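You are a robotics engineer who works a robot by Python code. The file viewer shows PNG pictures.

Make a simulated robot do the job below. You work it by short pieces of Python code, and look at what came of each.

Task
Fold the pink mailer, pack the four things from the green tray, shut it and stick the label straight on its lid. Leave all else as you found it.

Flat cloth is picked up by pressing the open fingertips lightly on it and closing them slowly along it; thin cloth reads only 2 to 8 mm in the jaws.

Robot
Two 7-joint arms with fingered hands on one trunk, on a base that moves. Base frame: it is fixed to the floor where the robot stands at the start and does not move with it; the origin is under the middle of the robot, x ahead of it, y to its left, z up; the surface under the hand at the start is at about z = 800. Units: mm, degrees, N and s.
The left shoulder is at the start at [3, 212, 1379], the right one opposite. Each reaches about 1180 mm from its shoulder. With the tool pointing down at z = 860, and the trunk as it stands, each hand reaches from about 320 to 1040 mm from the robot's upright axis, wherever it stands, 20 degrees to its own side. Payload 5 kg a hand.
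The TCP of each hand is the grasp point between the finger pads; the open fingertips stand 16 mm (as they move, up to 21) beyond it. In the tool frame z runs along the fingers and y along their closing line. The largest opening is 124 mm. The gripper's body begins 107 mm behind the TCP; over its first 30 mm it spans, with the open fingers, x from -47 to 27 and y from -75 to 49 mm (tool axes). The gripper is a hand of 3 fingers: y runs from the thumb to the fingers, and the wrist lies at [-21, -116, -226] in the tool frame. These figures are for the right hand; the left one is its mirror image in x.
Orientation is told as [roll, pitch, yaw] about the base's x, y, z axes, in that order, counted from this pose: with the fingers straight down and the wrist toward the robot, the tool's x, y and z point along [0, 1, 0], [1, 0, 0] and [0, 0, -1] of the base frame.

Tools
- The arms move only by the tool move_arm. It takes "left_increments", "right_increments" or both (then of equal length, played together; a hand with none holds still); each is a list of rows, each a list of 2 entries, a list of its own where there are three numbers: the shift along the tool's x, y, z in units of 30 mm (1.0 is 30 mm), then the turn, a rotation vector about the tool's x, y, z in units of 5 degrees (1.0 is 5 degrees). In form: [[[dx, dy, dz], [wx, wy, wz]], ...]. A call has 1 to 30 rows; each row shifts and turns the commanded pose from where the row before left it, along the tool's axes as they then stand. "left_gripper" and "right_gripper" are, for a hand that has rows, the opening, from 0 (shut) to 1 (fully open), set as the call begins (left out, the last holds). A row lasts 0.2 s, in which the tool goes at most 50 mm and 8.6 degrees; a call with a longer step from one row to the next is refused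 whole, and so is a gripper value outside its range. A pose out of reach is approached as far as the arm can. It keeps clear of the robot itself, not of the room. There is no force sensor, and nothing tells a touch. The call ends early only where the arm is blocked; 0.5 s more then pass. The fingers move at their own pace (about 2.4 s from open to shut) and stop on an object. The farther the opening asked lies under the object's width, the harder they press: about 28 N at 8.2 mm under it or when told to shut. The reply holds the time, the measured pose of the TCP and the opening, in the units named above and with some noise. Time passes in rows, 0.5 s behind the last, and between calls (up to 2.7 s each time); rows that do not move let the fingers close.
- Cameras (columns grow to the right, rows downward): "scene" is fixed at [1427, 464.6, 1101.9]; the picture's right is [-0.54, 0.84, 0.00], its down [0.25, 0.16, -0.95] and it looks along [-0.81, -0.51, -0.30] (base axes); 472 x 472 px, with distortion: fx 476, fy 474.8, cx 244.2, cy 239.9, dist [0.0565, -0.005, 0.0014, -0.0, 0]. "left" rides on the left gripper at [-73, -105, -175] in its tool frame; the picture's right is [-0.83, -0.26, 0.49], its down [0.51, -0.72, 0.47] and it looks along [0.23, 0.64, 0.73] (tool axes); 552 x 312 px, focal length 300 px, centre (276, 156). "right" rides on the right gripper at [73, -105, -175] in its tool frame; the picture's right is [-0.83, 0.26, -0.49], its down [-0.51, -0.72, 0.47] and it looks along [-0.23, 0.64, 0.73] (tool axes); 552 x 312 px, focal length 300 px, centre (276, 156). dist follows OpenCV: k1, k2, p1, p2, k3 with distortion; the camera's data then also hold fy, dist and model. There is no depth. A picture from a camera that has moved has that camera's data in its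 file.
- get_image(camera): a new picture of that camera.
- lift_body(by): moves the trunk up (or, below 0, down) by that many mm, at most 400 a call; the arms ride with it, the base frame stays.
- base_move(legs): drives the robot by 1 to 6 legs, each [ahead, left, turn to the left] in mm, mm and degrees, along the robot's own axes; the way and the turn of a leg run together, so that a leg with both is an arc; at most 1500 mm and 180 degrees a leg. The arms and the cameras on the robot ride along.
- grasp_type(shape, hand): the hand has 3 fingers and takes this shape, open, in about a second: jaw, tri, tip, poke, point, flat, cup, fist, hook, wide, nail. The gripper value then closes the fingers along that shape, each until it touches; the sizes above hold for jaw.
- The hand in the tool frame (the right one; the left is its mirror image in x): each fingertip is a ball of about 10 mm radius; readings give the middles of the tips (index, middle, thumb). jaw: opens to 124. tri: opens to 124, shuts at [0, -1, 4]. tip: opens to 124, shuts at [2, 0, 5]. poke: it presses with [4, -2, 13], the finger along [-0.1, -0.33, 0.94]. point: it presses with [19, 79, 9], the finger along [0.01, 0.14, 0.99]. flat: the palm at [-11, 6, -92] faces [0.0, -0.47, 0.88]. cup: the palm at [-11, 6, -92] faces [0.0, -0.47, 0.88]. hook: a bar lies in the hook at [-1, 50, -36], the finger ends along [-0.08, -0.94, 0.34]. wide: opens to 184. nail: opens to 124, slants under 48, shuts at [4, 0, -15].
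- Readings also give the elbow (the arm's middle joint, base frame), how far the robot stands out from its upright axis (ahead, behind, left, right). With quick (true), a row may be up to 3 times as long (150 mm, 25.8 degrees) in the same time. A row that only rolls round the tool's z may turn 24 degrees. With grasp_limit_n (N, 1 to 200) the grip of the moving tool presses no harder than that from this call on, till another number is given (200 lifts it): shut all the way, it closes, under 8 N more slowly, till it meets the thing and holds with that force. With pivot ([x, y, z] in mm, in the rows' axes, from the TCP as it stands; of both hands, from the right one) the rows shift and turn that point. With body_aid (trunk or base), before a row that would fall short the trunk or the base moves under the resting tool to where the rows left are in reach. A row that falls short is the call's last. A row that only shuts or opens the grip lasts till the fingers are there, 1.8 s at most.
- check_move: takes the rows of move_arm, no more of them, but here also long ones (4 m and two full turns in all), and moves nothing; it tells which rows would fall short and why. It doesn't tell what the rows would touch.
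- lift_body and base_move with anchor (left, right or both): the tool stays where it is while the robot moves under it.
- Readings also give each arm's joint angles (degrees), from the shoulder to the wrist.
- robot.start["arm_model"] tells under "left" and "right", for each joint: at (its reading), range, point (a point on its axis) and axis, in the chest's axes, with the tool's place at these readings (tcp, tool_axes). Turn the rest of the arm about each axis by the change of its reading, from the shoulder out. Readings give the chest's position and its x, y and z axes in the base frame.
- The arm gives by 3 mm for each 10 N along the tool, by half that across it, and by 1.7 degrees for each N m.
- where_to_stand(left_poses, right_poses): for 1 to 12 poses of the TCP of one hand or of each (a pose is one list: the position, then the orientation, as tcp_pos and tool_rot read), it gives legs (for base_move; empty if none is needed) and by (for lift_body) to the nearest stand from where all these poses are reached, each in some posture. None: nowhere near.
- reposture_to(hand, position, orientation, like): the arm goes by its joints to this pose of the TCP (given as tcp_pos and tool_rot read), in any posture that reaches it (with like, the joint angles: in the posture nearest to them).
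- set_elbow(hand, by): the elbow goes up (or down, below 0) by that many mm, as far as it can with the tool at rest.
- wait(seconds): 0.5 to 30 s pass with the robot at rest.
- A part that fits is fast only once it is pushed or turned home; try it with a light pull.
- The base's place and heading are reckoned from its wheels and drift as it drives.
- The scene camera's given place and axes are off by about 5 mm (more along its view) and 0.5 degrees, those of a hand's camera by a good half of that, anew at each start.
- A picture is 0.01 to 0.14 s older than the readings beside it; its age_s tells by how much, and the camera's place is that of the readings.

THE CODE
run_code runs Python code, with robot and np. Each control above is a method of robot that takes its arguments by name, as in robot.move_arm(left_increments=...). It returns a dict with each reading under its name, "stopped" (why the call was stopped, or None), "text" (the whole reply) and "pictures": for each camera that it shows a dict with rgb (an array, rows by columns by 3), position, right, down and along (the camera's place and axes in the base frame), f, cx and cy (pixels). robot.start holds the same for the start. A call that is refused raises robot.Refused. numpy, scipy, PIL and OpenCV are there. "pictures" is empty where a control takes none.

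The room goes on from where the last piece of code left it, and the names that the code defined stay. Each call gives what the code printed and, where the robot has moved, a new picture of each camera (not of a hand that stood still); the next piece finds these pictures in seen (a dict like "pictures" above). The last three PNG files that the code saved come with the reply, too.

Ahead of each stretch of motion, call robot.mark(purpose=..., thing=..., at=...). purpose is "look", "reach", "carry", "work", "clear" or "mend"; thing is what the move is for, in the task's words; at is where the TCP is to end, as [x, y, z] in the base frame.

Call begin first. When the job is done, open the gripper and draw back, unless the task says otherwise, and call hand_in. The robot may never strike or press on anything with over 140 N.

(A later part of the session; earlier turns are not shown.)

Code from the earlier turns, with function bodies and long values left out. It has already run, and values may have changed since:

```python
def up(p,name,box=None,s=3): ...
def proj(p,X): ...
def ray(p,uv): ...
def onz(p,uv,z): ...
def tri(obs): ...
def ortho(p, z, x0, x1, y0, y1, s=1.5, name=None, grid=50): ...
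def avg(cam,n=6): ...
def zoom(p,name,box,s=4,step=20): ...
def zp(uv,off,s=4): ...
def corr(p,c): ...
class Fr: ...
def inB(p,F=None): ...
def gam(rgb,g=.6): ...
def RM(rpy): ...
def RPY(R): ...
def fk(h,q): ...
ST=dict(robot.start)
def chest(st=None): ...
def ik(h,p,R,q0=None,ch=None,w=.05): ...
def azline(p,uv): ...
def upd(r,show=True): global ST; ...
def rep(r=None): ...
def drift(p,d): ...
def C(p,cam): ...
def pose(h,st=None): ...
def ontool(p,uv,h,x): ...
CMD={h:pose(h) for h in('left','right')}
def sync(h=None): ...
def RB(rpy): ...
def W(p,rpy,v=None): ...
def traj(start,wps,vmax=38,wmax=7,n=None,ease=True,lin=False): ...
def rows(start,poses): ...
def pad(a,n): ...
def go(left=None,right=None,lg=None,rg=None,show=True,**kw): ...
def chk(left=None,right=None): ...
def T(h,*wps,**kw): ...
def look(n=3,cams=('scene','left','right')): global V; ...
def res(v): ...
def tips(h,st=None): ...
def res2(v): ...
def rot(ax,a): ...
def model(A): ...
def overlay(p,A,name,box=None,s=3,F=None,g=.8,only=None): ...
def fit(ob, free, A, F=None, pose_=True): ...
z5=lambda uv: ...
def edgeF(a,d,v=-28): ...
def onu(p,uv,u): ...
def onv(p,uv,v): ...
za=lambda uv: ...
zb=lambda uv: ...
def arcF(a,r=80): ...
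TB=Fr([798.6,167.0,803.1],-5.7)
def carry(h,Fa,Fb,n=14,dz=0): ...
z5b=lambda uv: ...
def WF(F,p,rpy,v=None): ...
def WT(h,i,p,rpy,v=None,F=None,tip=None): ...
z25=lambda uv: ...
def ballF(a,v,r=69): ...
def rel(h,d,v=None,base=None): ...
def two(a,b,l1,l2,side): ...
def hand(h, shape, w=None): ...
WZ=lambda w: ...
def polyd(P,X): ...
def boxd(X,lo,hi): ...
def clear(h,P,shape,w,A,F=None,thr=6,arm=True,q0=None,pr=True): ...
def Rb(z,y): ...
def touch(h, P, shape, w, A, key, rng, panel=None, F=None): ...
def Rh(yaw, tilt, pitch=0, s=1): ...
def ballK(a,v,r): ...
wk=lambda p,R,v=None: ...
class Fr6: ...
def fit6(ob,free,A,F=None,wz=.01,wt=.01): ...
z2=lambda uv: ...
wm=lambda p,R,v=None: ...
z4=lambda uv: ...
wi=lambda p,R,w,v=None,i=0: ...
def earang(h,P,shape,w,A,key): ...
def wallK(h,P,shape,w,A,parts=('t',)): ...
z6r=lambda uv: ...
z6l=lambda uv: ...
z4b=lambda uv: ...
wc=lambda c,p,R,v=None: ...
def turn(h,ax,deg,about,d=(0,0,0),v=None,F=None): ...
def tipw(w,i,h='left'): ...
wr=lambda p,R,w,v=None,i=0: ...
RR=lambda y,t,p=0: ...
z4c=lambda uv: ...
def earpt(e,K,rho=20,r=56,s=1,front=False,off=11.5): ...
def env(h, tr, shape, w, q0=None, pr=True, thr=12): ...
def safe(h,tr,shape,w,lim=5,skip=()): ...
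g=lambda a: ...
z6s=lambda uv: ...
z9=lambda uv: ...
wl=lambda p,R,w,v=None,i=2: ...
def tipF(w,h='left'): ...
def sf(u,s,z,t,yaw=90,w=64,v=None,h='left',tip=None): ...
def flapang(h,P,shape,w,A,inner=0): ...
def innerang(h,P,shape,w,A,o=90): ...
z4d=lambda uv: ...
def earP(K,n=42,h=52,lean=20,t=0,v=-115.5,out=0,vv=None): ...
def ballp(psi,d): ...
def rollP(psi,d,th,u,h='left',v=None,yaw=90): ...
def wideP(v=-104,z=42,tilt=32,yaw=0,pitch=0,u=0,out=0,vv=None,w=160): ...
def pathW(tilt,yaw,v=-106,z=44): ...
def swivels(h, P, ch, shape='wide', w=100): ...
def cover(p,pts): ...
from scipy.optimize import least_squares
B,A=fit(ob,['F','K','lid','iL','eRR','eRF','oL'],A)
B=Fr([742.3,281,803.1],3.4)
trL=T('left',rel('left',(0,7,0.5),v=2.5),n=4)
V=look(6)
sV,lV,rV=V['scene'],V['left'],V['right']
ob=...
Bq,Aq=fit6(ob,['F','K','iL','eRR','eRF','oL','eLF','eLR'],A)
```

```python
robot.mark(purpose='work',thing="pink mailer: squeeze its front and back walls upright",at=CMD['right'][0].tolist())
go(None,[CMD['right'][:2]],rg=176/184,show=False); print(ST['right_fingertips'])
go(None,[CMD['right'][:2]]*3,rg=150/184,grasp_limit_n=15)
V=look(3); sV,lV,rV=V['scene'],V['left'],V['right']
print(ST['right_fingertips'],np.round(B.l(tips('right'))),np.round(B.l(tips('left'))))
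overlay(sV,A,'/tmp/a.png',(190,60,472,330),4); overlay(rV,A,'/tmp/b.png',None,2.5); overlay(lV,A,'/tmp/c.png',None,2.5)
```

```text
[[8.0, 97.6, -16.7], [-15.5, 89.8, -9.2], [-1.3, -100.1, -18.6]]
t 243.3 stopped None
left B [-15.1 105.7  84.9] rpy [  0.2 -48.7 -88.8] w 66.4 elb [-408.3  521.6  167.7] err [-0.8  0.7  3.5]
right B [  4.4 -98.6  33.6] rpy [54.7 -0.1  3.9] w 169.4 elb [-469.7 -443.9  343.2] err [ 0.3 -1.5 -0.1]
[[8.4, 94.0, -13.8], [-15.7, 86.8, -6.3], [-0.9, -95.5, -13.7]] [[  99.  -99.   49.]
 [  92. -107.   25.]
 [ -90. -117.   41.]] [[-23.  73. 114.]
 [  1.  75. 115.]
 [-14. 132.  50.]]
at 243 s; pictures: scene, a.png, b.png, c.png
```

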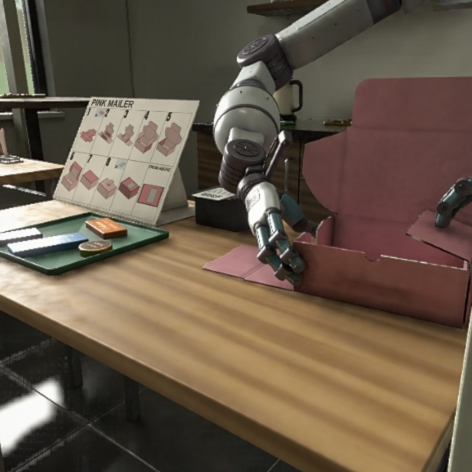

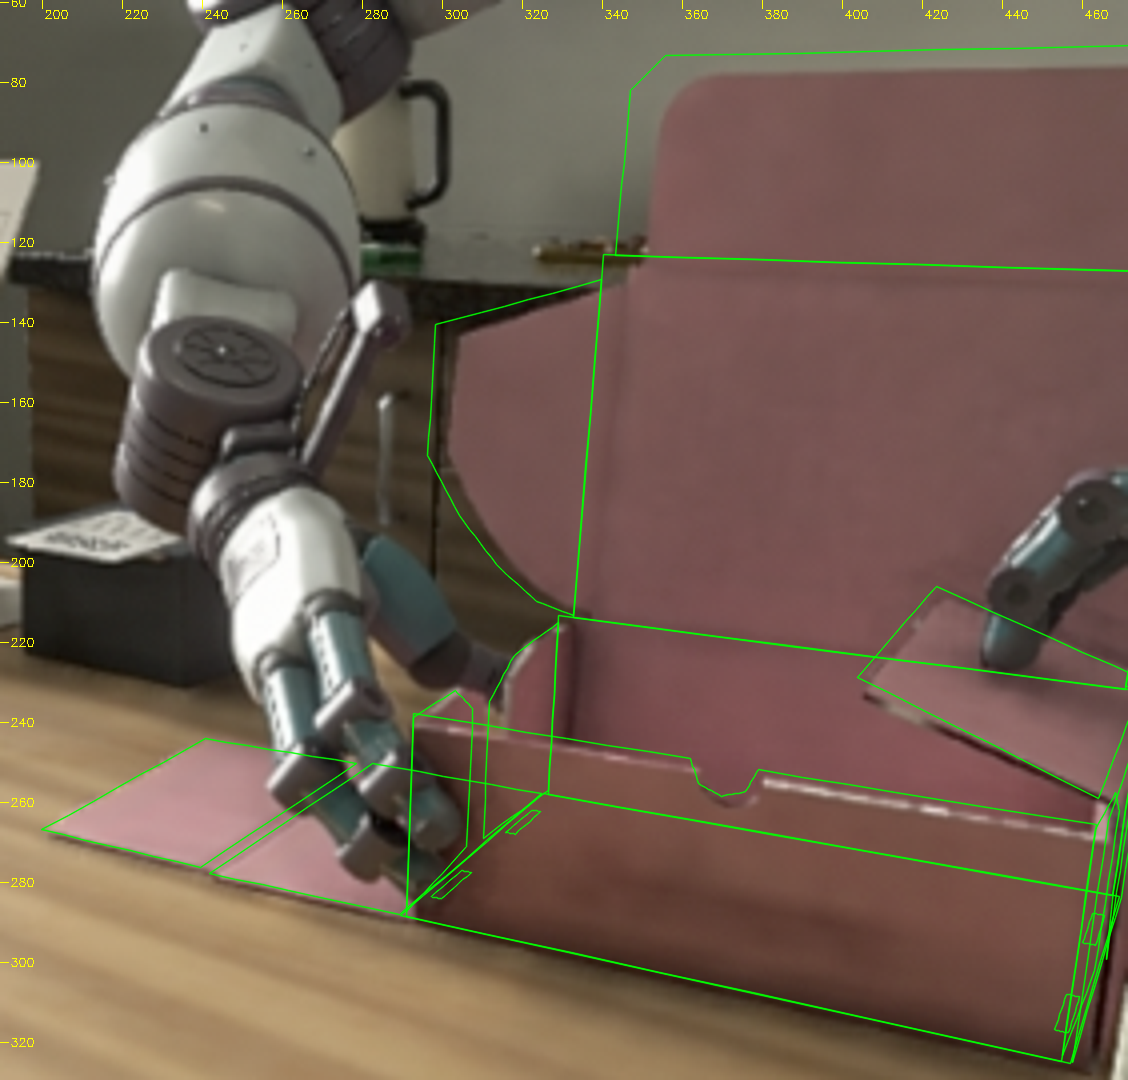

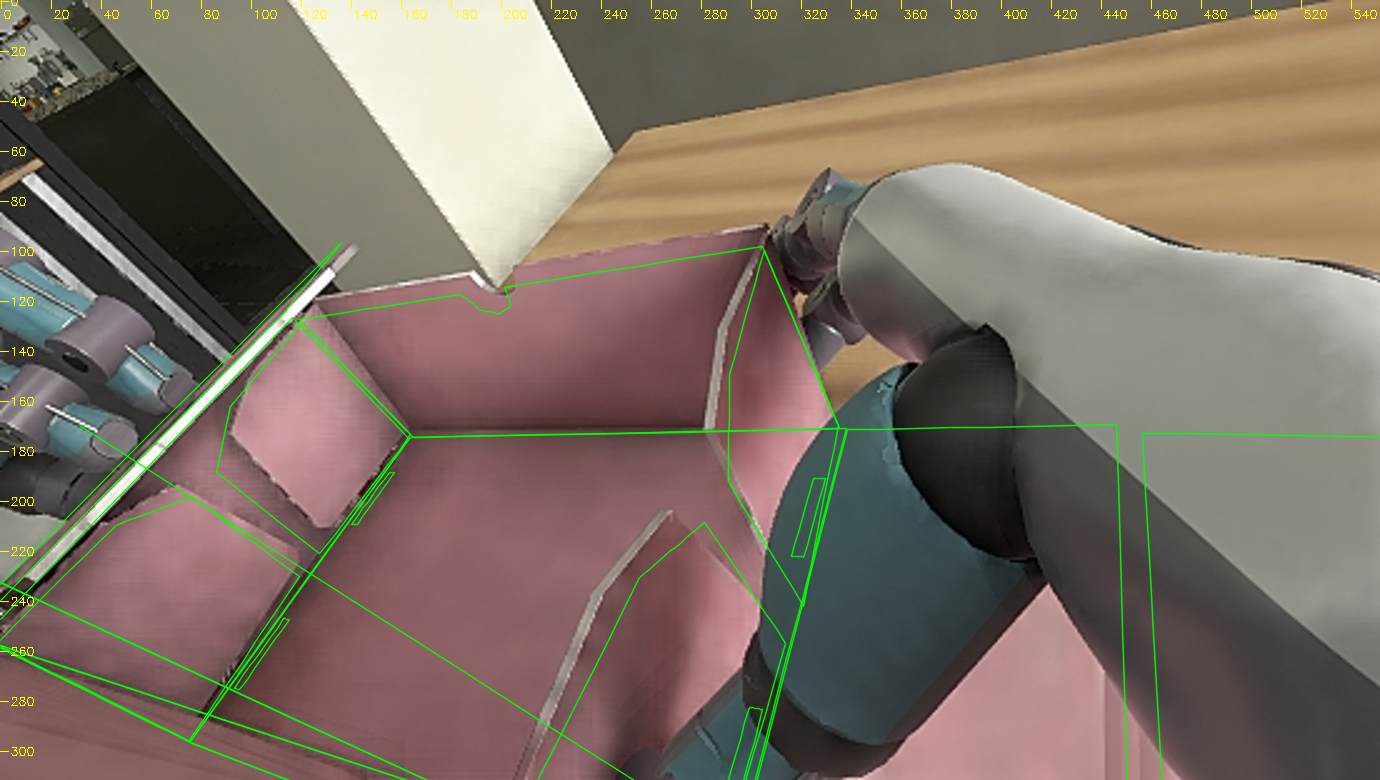

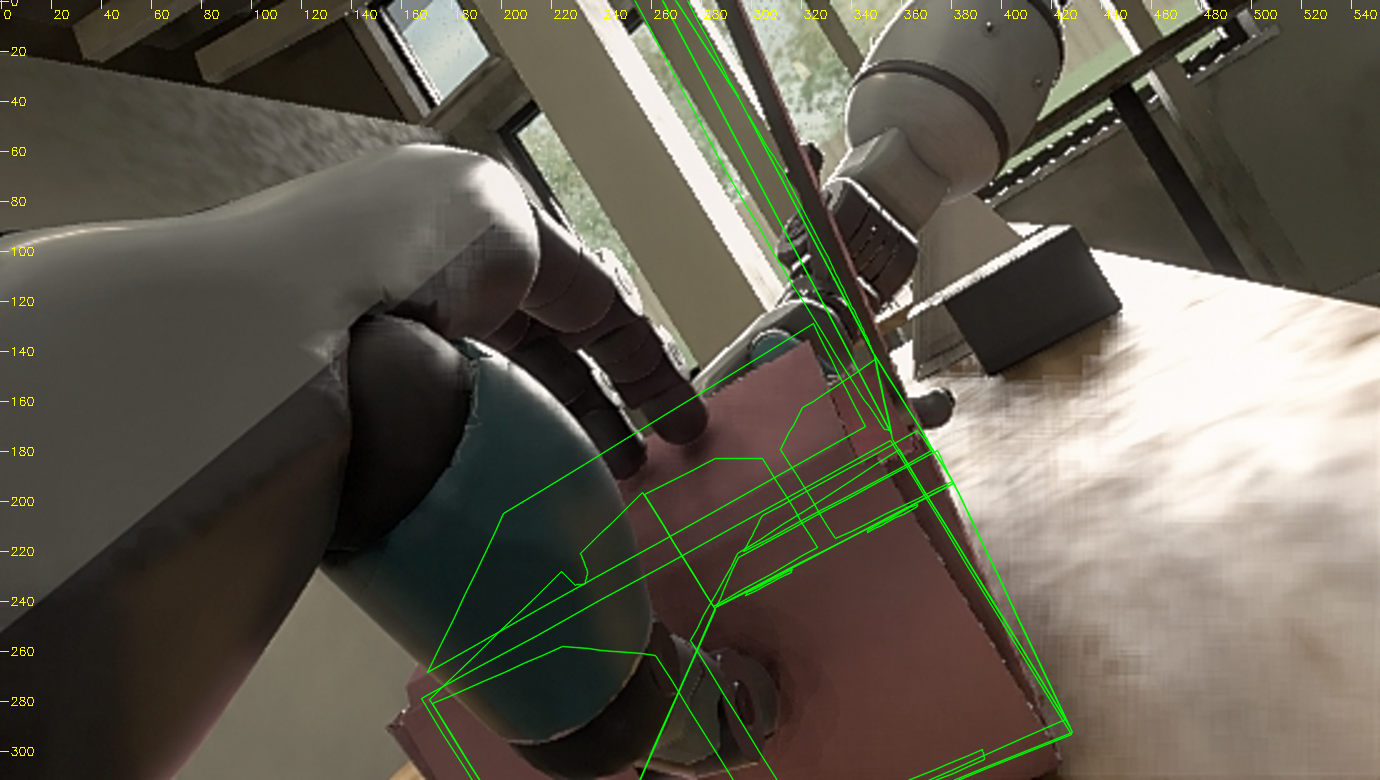

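```python
B=Fr(B.w([2.5,2,0]),3.2); A.update(F=86,K=85)
def lstate(h='left'):
    g=1 if h=='left' else -1
    X=B.l(tips(h)); b=X[:2].mean(0); th=X[2]; ds=g*th[1]-117.5-12.4
    s=least_squares(lambda x:ballp(*x)-[g*b[1]-117.5,b[2]],[115,45]).x
    print('psi %.0f d %.0f'%tuple(s),'thumb',np.round(th,1),'ball',np.round(b,1),'tips y',[t[1] for t in ST[h+'_fingertips']]); return s
lstate()
e0=np.array([-0.5,0.5,3.0])
def lp(t,yth,thz,u=-17,v=None,s=12.4):
    R=RM([0,-t,-90]); return WT('left',2,np.array([u,117.5+s,thz])-e0,R,v,tip=[0,yth,2.5])
tr=T('left',lp(40,-43.5,48,v=5),lp(31,-41,47,v=5),wmax=4)
robot.mark(purpose='work',thing="pink mailer: roll the left inner wall down",at=B.w([-15,112,48]).tolist())
go(tr[:3],show=False); lstate()
go(tr[3:],lg=40/184,grasp_limit_n=15); lstate()
V=look(3); sV,lV,rV=V['scene'],V['left'],V['right']
zoom(sV,'/tmp/a.png',(380,190,472,335),7); zoom(rV,'/tmp/b.png',(0,80,330,312),4)
```

```text
psi 72 d 47 thumb [-16.8 129.9  50.2] ball [-14.1  72.1 114.1] tips y [42.9, 42.7, -43.4]
psi 87 d 52 thumb [-16.9 127.9  48.1] ball [-14.9  62.2 102.6] tips y [42.9, 43.4, -42.2]
t 245.5 stopped None
left B [-17.7  96.6  69.8] rpy [ -0.  -30.9 -89.7] w 59.0 elb [-375.6  545.   198.4] err [-1.2  1.1  2.5]
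right B [  1.3 -99.5  33.9] rpy [54.7 -0.1  3.9] w 166.0 elb [-468.1 -448.7  345.1] err [-0.7 -0.3  0.2]
psi 104 d 50 thumb [-16.4 128.7  46.3] ball [-14.5  60.8  86.7] tips y [38.2, 40.6, -39.6]
at 246 s; pictures: scene, right, left, a.png, b.png
```

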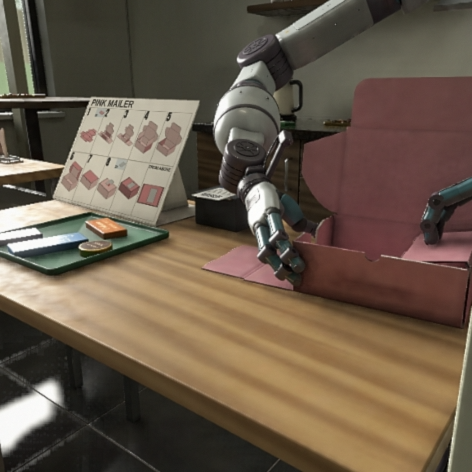

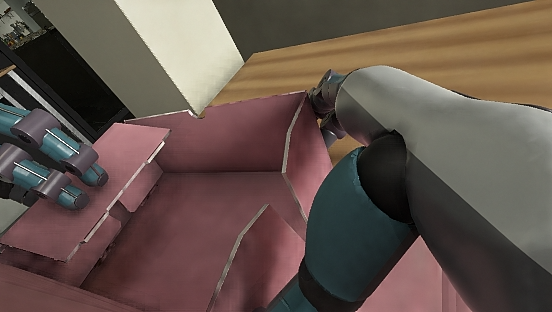

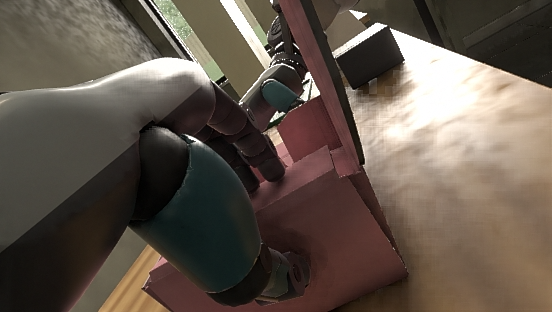

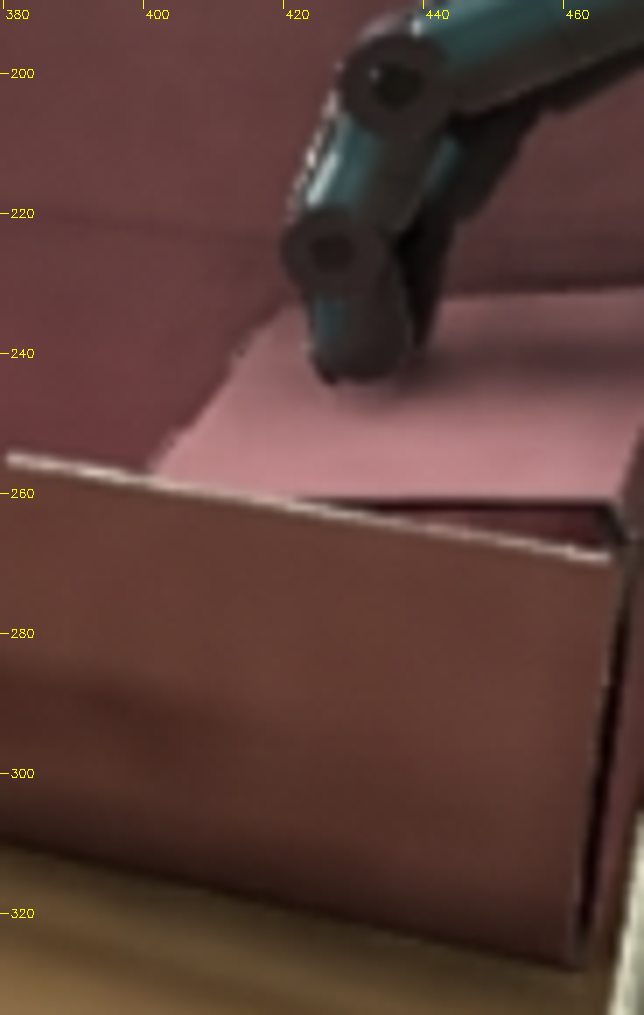

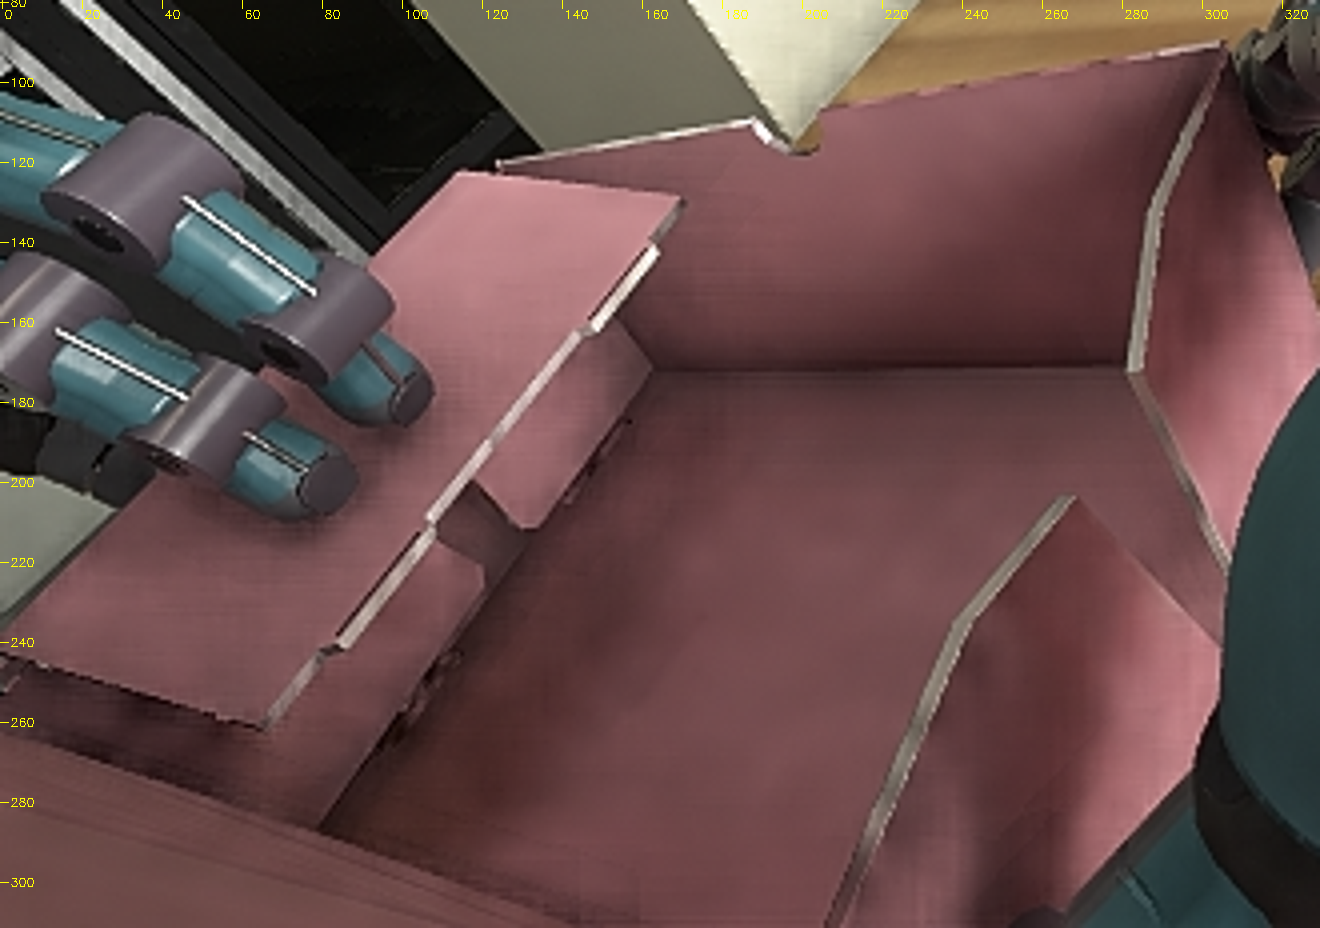

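```python
tr=T('left',lp(17,-37,48,v=5),n=6)
safe('left',tr,'wide',55)
go(tr,lg=0,grasp_limit_n=20); lstate()
V=look(3); sV,lV,rV=V['scene'],V['left'],V['right']
zoom(sV,'/tmp/a.png',(380,190,472,335),7); zoom(rV,'/tmp/b.png',(0,80,330,312),4)
```

```text
left {} q [39, 28, -44, 89, 85, -62, -58]
t 247.2 stopped None
left B [-18.3  95.2  62.9] rpy [ -0.1 -17.  -89.4] w 53.0 elb [-342.   547.1  222.8] err [-1.8  0.5  4.7]
right B [   1.6 -100.4   35.4] rpy [54.7 -0.2  3.8] w 158.0 elb [-473.8 -445.8  343.3] err [-0.3 -1.2  1.7]
psi 120 d 54 thumb [-17.3 129.1  49.8] ball [-13.9  59.1  69.1] tips y [34.9, 37.9, -36.2]
at 247 s; pictures: scene, right, left, a.png, b.png
```

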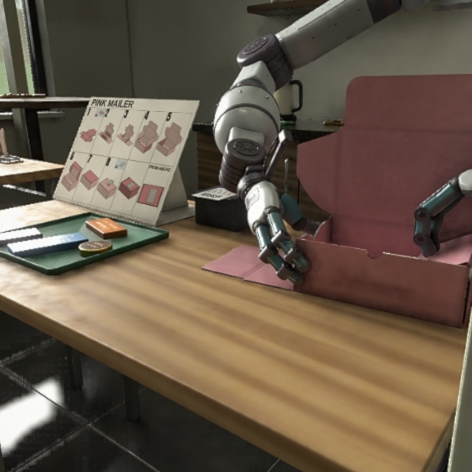

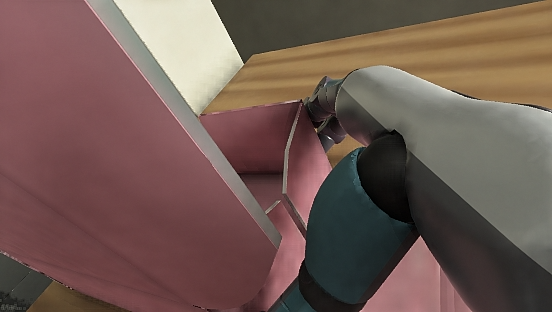

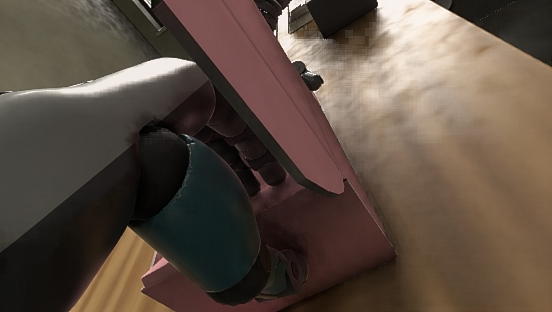

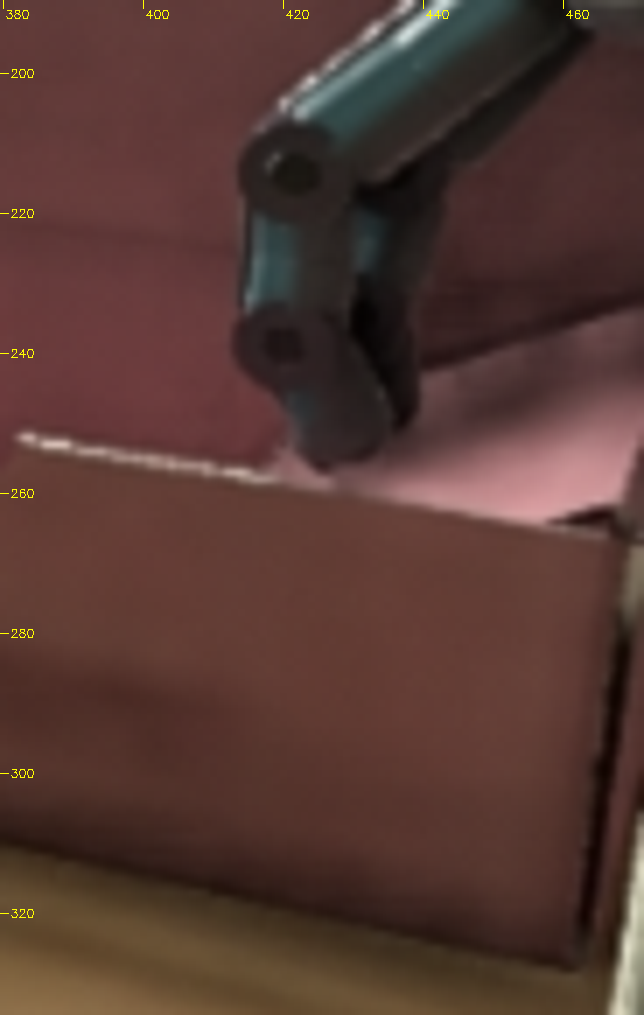

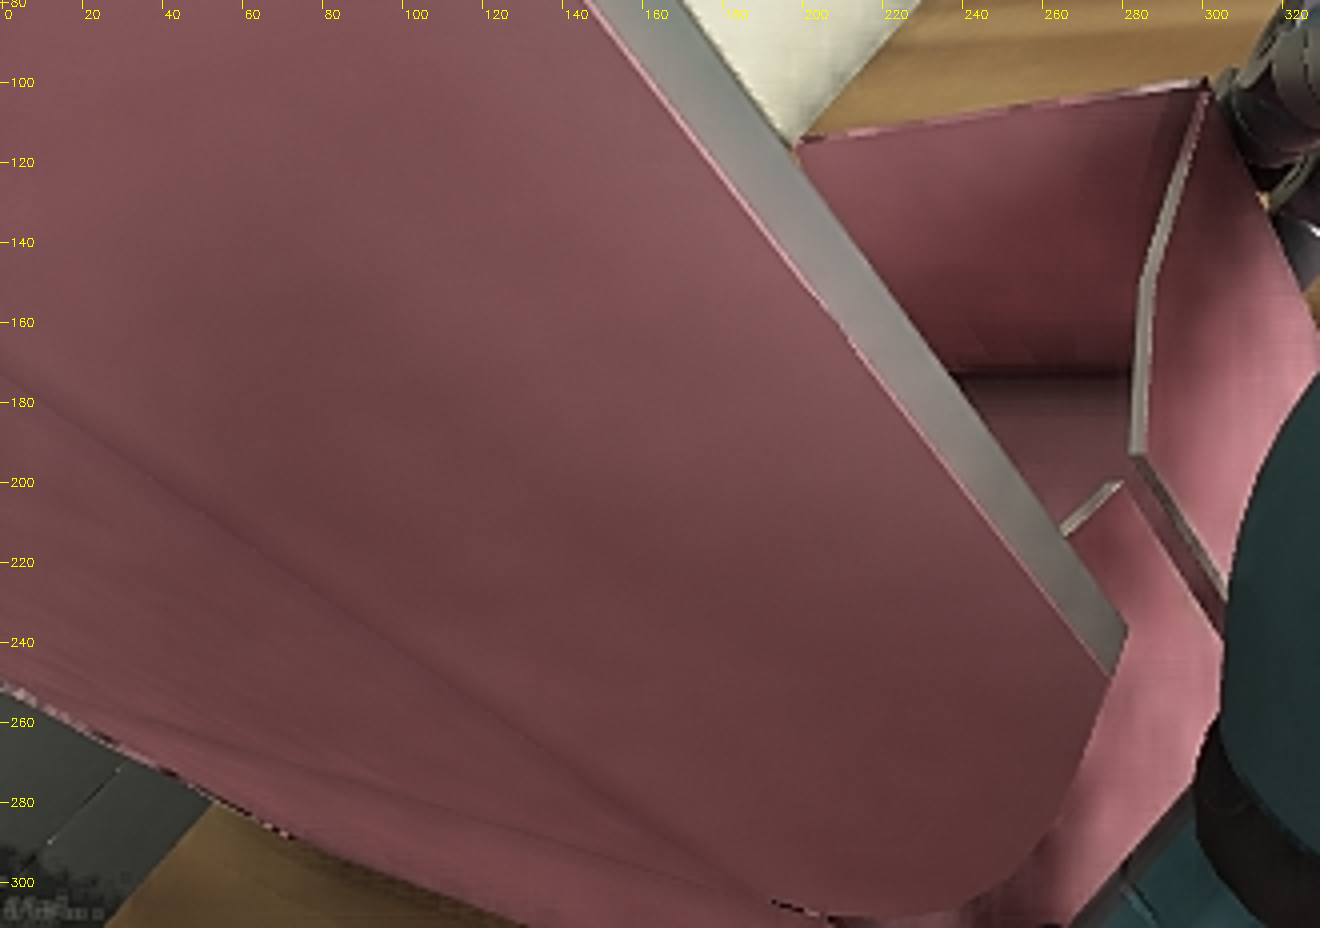

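```python
tr=T('left',lp(7,-30,49,v=5),n=8)
safe('left',tr,'wide',45); clear('left',tr[-1],'wide',45,{**A,'K':92,'F':92,'iL':135,'lid':3},thr=8,arm=False)
go(tr); lstate()
V=look(3); sV,lV,rV=V['scene'],V['left'],V['right']
zoom(sV,'/tmp/a.png',(380,190,472,335),7)
```

```text
left {} q [43, 28, -49, 90, 76, -65, -50]
eLR:t3 2 | oL:t3 3 | iL:i3 -4,m3 -4    
t 249.5 stopped None
left B [-17.8 102.9  54.5] rpy [  0.   -6.9 -89.3] w 32.9 elb [-322.6  545.6  237.6] err [-1.3  3.   2.4]
right B [   2.8 -103.8   36.1] rpy [54.6 -0.3  3.9] w 151.8 elb [-469.8 -448.7  345. ] err [ 0.9 -4.6  2.4]
psi 152 d 41 thumb [-18.2 125.3  49.8] ball [-14.4  82.1  53.7] tips y [19.0, 22.3, -22.8]
at 250 s; pictures: scene, right, left, a.png
```

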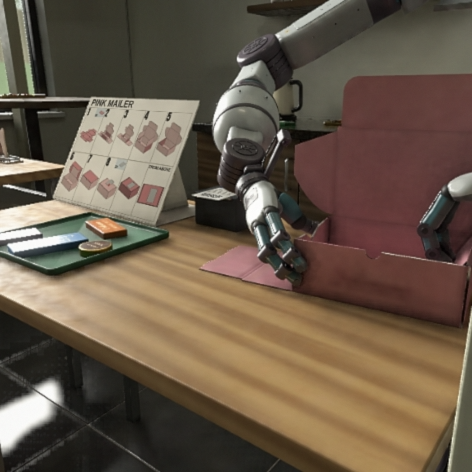

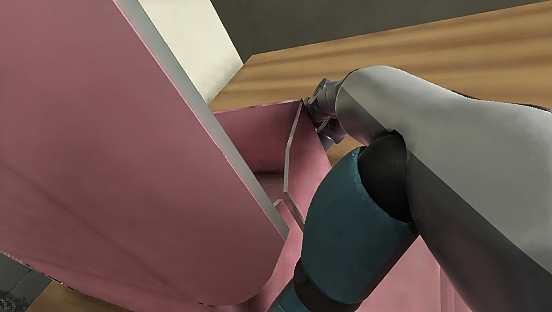

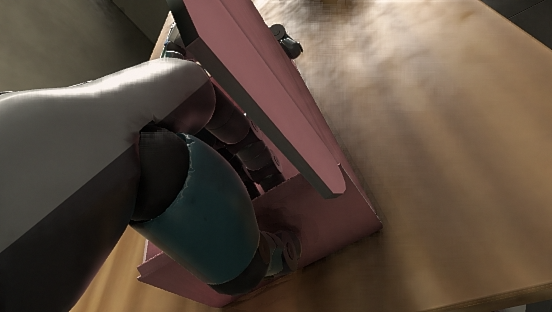

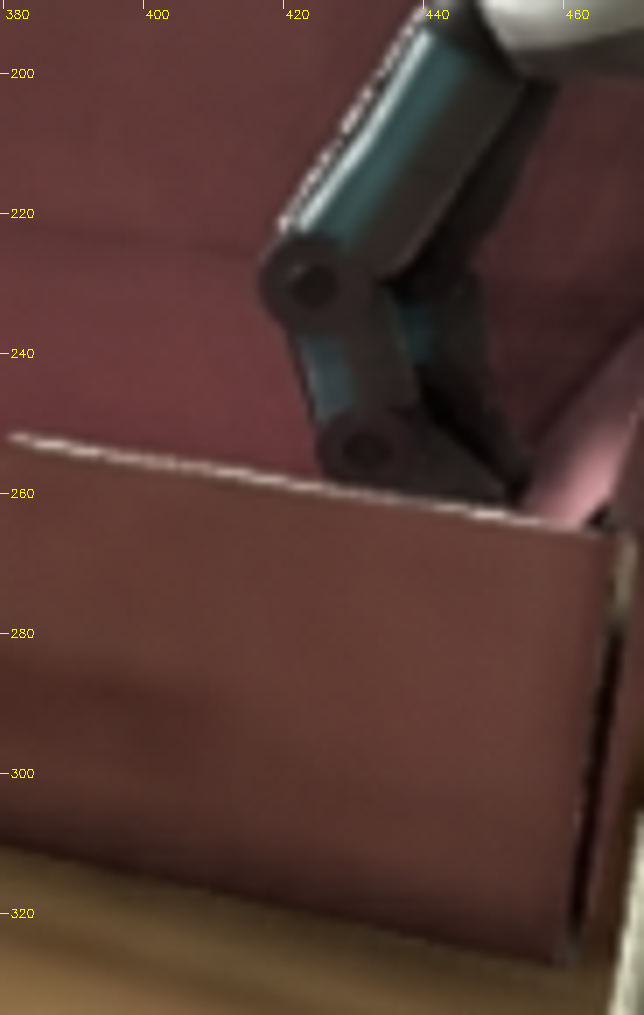

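```python
tr=T('left',lp(2,-16,49.5,v=5,s=11),n=7)
go(tr); lstate()
V=look(3); sV,lV,rV=V['scene'],V['left'],V['right']
print(ST['left_fingertips'],ST['right_fingertips'])
zoom(sV,'/tmp/a.png',(380,190,472,335),7)
```

```text
t 251.4 stopped None
left B [-18.1 114.8  52.7] rpy [  0.2  -2.  -89.6] w 15.9 elb [-310.3  548.4  249.5] err [-1.6  2.7  3.1]
right B [   3.2 -104.4   35.6] rpy [54.6 -0.2  3.8] w 151.9 elb [-469.8 -448.7  345. ] err [ 1.3 -5.2  1.9]
psi 181 d 34 thumb [-17.3 128.1  50. ] ball [-14.7 100.5  49.6] tips y [13.6, 15.0, -13.3]
[[-8.6, 13.6, 4.7], [15.1, 15.0, 2.5], [0.9, -13.3, 2.2]] [[8.8, 86.0, -6.5], [-16.2, 84.0, -1.5], [-1.0, -86.5, -6.0]]
at 251 s; pictures: scene, left, a.png
```

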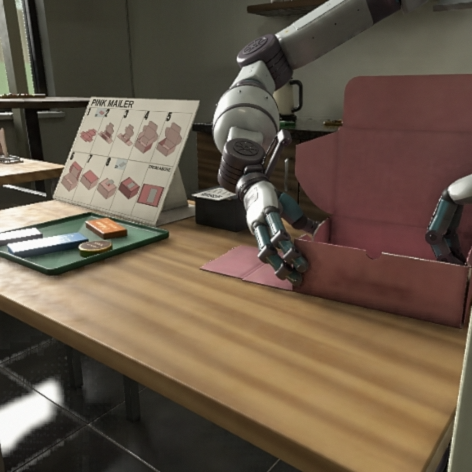

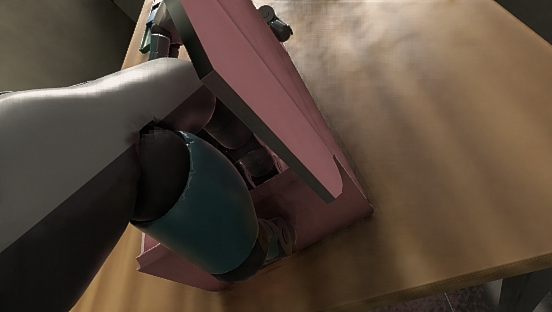

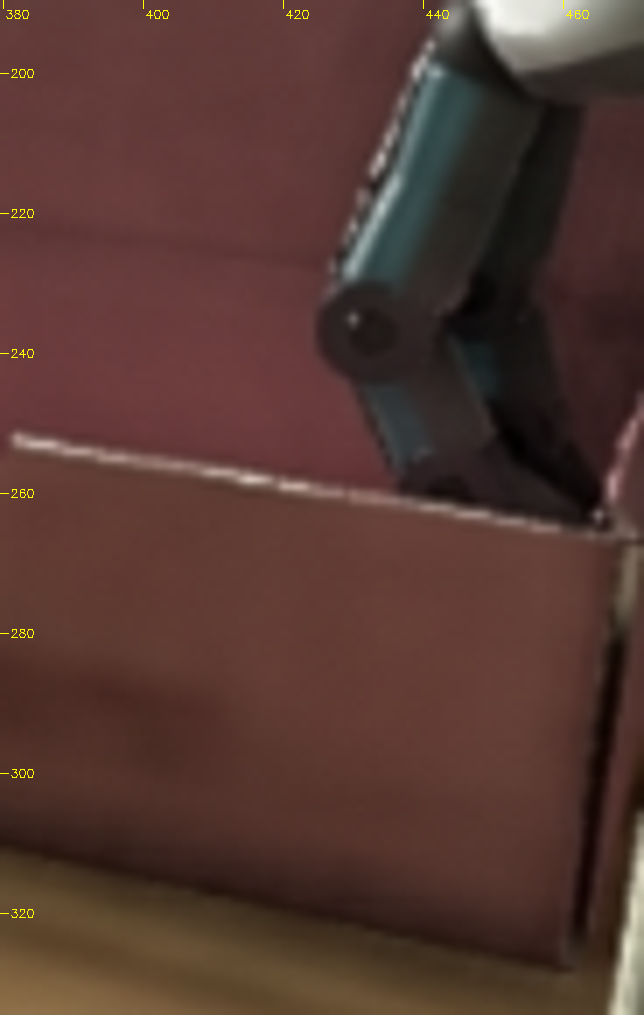

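```python
tr=T('left',rel('left',(0,3,-5.5),v=2),n=5)+[rel('left',(0,3,-5.5))[:2]]*2
robot.mark(purpose='work',thing="pink mailer: press the left inner wall's tabs into their slots",at=tr[-1][0].tolist())
r=go(tr,grasp_limit_n=200); lstate()
print(r['text'][-400:])
V=look(3); sV,lV,rV=V['scene'],V['left'],V['right']
print(ST['left_fingertips'],ST['right_fingertips'])
zoom(sV,'/tmp/a.png',(380,190,472,335),7); zoom(lV,'/tmp/b.png',(120,120,400,312),5)
```

```text
t 252.9 stopped None
left B [-17.7 115.2  51.1] rpy [  0.3  -2.1 -89.6] w 13.2 elb [-312.8  548.   251.9] err [-1.2  0.1  7. ]
right B [   3.1 -104.4   35.3] rpy [54.6 -0.3  3.8] w 151.9 elb [-469.8 -448.7  345. ] err [ 1.2 -5.2  1.6]
psi 182 d 35 thumb [-16.5 128.2  48.4] ball [-14.1 101.1  47.9] tips y [13.9, 14.1, -13.1]
.7, 55.4, -66.1, 84.7, 139.1, -23.2, -21.3]
right_elbow: [300.7, -191.1, 1148.1]
left joints allow a turn about the tool's z of: [150.0, -180.0]
trunk travel left (down, up): [-564.0, -1.0]
robot x, y, heading: [113.4, 399.0, -0.0]
stands out: [751.0, 260.0, 515.0, 675.0]
chest position: [94.1, 396.9, 1381.5]
chest axes: [[0.9934, -0.005, -0.1147], [0.0051, 1.0, 0.0002], [0.1147, -0.0008, 0.9934]]
[[-9.2, 13.9, 4.3], [16.2, 14.1, 3.1], [1.3, -13.1, 2.2]] [[8.8, 86.0, -6.5], [-15.0, 83.9, -0.4], [-1.0, -86.5, -6.0]]
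at 253 s; pictures: scene, a.png, b.png
```

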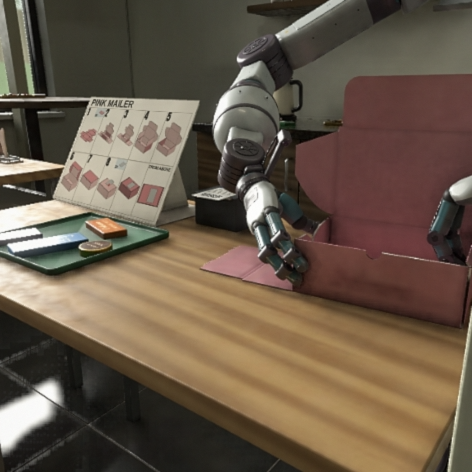

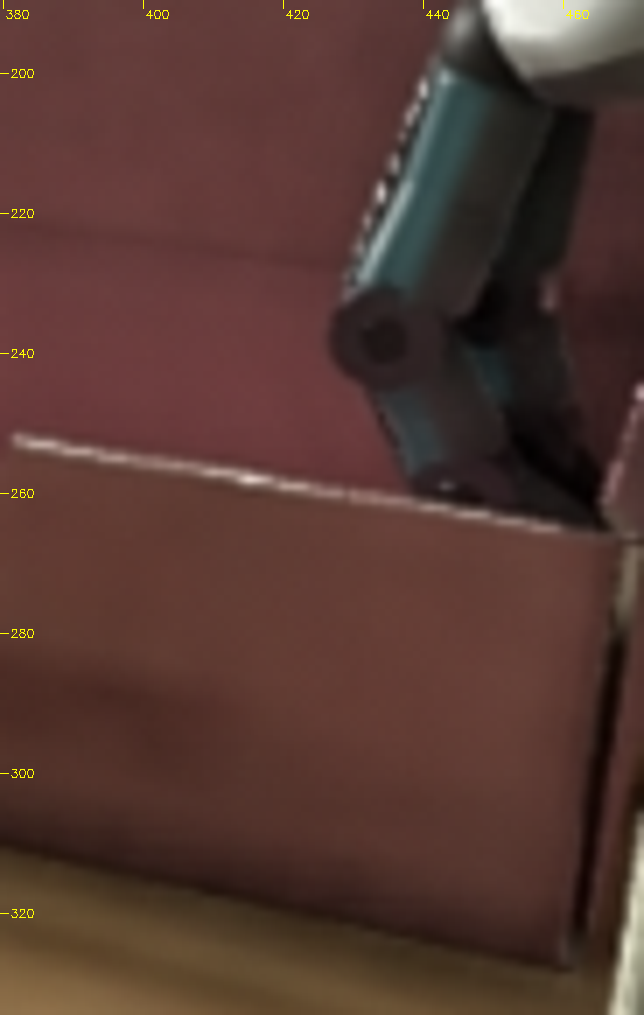

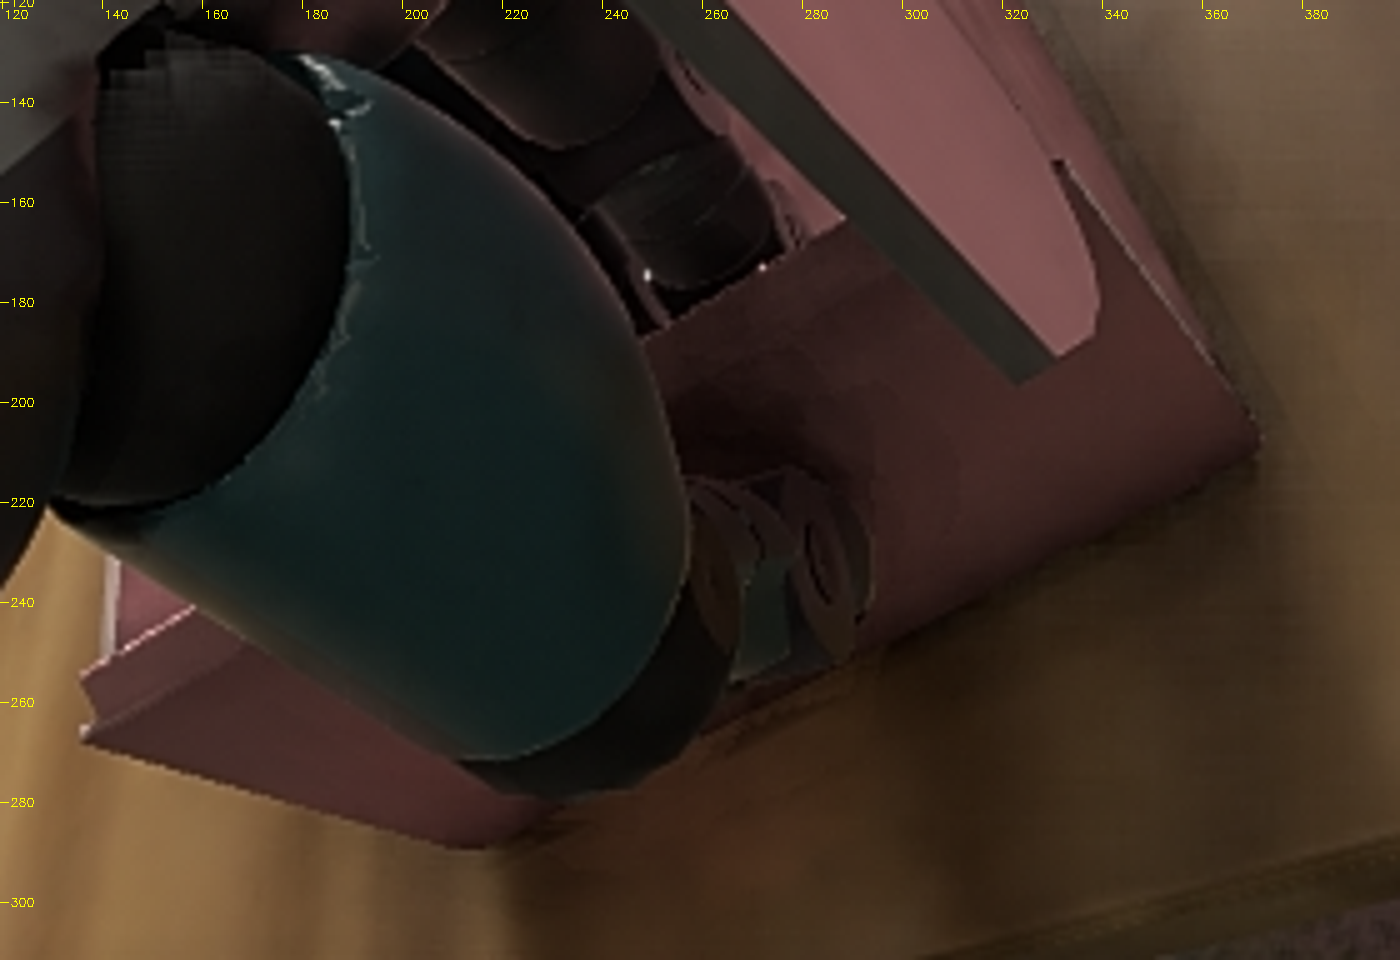

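```python
ob=[(lV,'base',(-78,118),(372.5,207)),(lV,'base',(78,118),(216,289)),(lV,'oL',(77.5,201),(136.5,267)),(sV,'base',(70.5,-287.5),(200.5,268.5)),(sV,'F',(148,0),(373.5,258)),(sV,'F',(78,115),(461.5,328)),(sV,'F',(159.5,114.5),(467,267))]
A.update(F=92,K=92,iL=180,oL=90,lid=2)
B,A=fit(ob,['F'],A); print(TB.l(B.c),B.yaw-TB.yaw); rep()
Bsave=B
def rightpath(yaw=80):
    return [sf(125,95,92,50,yaw=yaw,h='right'),sf(0,95,92,52,yaw=yaw,h='right'),sf(0,72,118,52,yaw=yaw,h='right'),sf(0,12,138,55,yaw=85,h='right'),sf(0,-20,135,55,yaw=88,h='right'),sf(0,-43,120,52,h='right'),sf(0,-50,90,36,h='right'),sf(0,-18,48,2,w=9,h='right')]
for du,dv,dy in [(0,0,0),(0,40,0),(40,40,0),(0,45,-9),(40,45,-9),(80,45,-9),(-40,45,0)]:
    B=Fr(Bsave.c+TB.R@[du,dv,0],Bsave.yaw+dy)
    wp=rightpath(); tr=traj(wp[0][:2],wp[1:])
    print(du,dv,dy,end=' '); env('right',tr,'wide',64,q0=[50,45,-70,80,140,-100,-70])
    print('    q6',[int(ik('right',P[0],P[1],[50,45,-70,80,140,-100,-70])[0][5]) for P in wp])
B=Bsave
```

```text
fit [748.4 284.4 803.1] 3.64 {'F': 97.3} res [ 2.1  0.4 -0.7  1.4  0.4  1.3 -1.5  0.2 -0.8  0.8 -3.9 -0.5 -0.1 -1.4]
[-61.6 111.8   0. ] 9.337796098302771
t 252.9 stopped None
left B [-20.6 114.4  51.1] rpy [  0.3  -2.1 -90. ] w 13.2 elb [-312.4  549.4  251.9] err [-1.2  0.1  7. ]
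right B [  -1.5 -105.4   35.3] rpy [54.6 -0.3  3.4] w 151.9 elb [-477.  -446.1  345. ] err [ 1.1 -5.2  1.6]
0 0 0 right {'label': (-11, 'cam', 3), 'tray': (30, 'wrist', 3), 'ik': (-14, '', 0), 'printer': (22, 'cam', 3), 'card': (-1, 'forearm', 4)} q [64, 48, -77, 81, 110, -60, -77]
    q6 [-96, -90, -85, -85, -85, -84, -74, -64]
0 40 0 right {'label': (-11, 'cam', 3), 'tray': (30, 'wrist', 3), 'ik': (-7, '', 0), 'printer': (22, 'cam', 3), 'card': (16, 'forearm', 4)} q [66, 46, -80, 82, 109, -58, -73]
    q6 [-95, -85, -80, -81, -82, -81, -71, -63]
40 40 0 right {'tray': (30, 'wrist', 3), 'ik': (-5, '', 1), 'label': (20, 'cam', 3), 'card': (39, 'forearm', 4)} q [68, 42, -81, 73, 112, -60, -77]
    q6 [-90, -91, -85, -86, -86, -86, -75, -65]
0 45 -9 right {'printer': (-7, 'cam', 3), 'label': (-25, 'wrist', 3), 'tray': (35, 'wrist', 1), 'card': (-3, 'forearm', 2)} q [62, 49, -76, 88, 102, -52, -61]
    q6 [-82, -70, -66, -67, -69, -68, -59, -56]
40 45 -9 right {'printer': (-4, 'cam', 3), 'label': (-11, 'cam', 3), 'tray': (31, 'wrist', 3), 'card': (7, 'forearm', 3)} q [66, 45, -79, 81, 107, -53, -65]
    q6 [-92, -73, -69, -71, -72, -72, -62, -58]
80 45 -9 right {'label': (-7, 'cam', 3), 'tray': (30, 'wrist', 3), 'ik': (-11, '', 0), 'printer': (30, 'cam', 3), 'card': (22, 'forearm', 3)} q [70, 42, -83, 73, 112, -54, -70]
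    q6 [-87, -77, -73, -75, -76, -76, -66, -59]
-40 45 0 right {'printer': (-7, 'cam', 3), 'label': (-11, 'cam', 3), 'tray': (31, 'wrist', 3), 'card': (6, 'forearm', 3)} q [61, 48, -75, 89, 104, -58, -69]
    q6 [-95, -80, -76, -77, -77, -77, -67, -61]
at 253 s; pictures: none, as the robot has not moved
```

```python
A.update(F=92,K=92)
BN=Fr(B.c+TB.R@[50,40,0],B.yaw)
r1=(CMD['right'][0]-CMD['right'][1][:,2]*55+B.R@[0,0,-2],CMD['right'][1],22)
r2=W((30,-190,118),[38,-8,22],30)
r3=W((55,-205,135),[10,-20,62],30)
trR=T('right',r1,r2,r3)
for k,P in enumerate(trR): print(k,np.round(B.l(P[0])),end=' '); clear('right',P,'wide',184 if k<5 else 130,A,thr=8,arm=False)
env('right',trR,'wide',184)
p=trR[-1]; cam=dict(rV); Rc=p[1]@np.array(RM(ST['right_tool_rot'])).T; cam.update(position=p[0]+Rc@(rV['position']-np.array(ST['right_tcp_pos'])),right=Rc@rV['right'],down=Rc@rV['down'],along=Rc@rV['along'])
print(np.round(B.l(cam['position'])),np.round(proj(cam,B.w(np.array([[40,110,2],[-40,110,2],[0,114,84]])))))
overlay({**cam,'rgb':rV['rgb']},A,'/tmp/a.png',None,2)
```

```text
0 [  -3. -110.   39.]     
1 [  -2. -128.   50.]     
2 [  -0. -144.   62.]     
3 [   5. -159.   77.]     
4 [  14. -173.   95.]     
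5 [  24. -184.  110.]     
6 [  31. -190.  119.]     
7 [  36. -194.  123.]     
8 [  41. -198.  127.]     
9 [  45. -200.  130.]     
10 [  49. -202.  132.]     
11 [  52. -204.  134.]     
12 [  54. -205.  135.]     
13 [  55. -205.  135.]     
right {'printer': (30, 'wrist', 0), 'label': (22, 'wrist', 0), 'card': (21, 'forearm', 4)} q [57, 52, -60, 71, 128, -61, -72]
[ -58. -328.  273.] [[179. 123.]
 [126. 113.]
 [165.  71.]]
at 253 s; pictures: a.png
```

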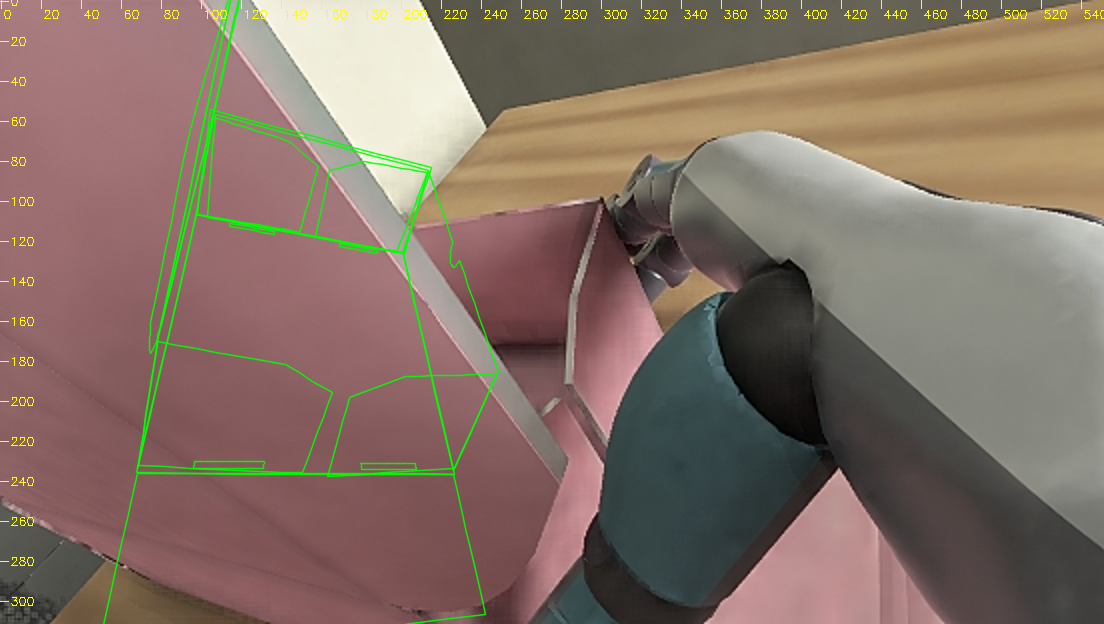

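```python
r1=(CMD['right'][0]-CMD['right'][1][:,2]*52+B.R@[0,0,2],B.R@RM([50,-1,5]),22)
r2=W((30,-185,120),[34,-7,24],30)
trR=T('right',r1,r2,r3)
for k,P in enumerate(trR[:8]): clear('right',P,'wide',180,A,thr=6,arm=False)
safe('right',trR,'wide',184,lim=18)
robot.mark(purpose='reach',thing="pink mailer: its right side flap",at=trR[-1][0].tolist())
trR=[CMD['right'][:2]]+trR
go(T('left',rel('left',(0,-1,3)),n=3),trR[:7],rg=180/184,show=False)
go(None,trR[7:],rg=64/184)
V=look(6); sV,lV,rV=V['scene'],V['left'],V['right']
overlay(sV,A,'/tmp/a.png',(190,60,472,335),4); zoom(rV,'/tmp/b.png',(70,30,250,150),8); overlay(rV,A,'/tmp/c.png',None,2.5)
```

```text
right {'printer': (34, 'wrist', 0), 'label': (26, 'wrist', 0), 'card': (30, 'forearm', 3)} q [58, 53, -61, 71, 129, -60, -72]
t 256.7 stopped None
left B [-19.9 112.5  52.4] rpy [  0.1  -2.1 -90.1] w 13.4 elb [-310.5  551.4  250.5] err [-0.5 -0.7  5.3]
right B [  54.7 -204.2  135.5] rpy [ 10.  -20.1  62. ] w 84.7 elb [-407.4 -436.5  393.6] err [-0.3  0.8  0.5]
at 257 s; pictures: scene, right, a.png, b.png, c.png
```

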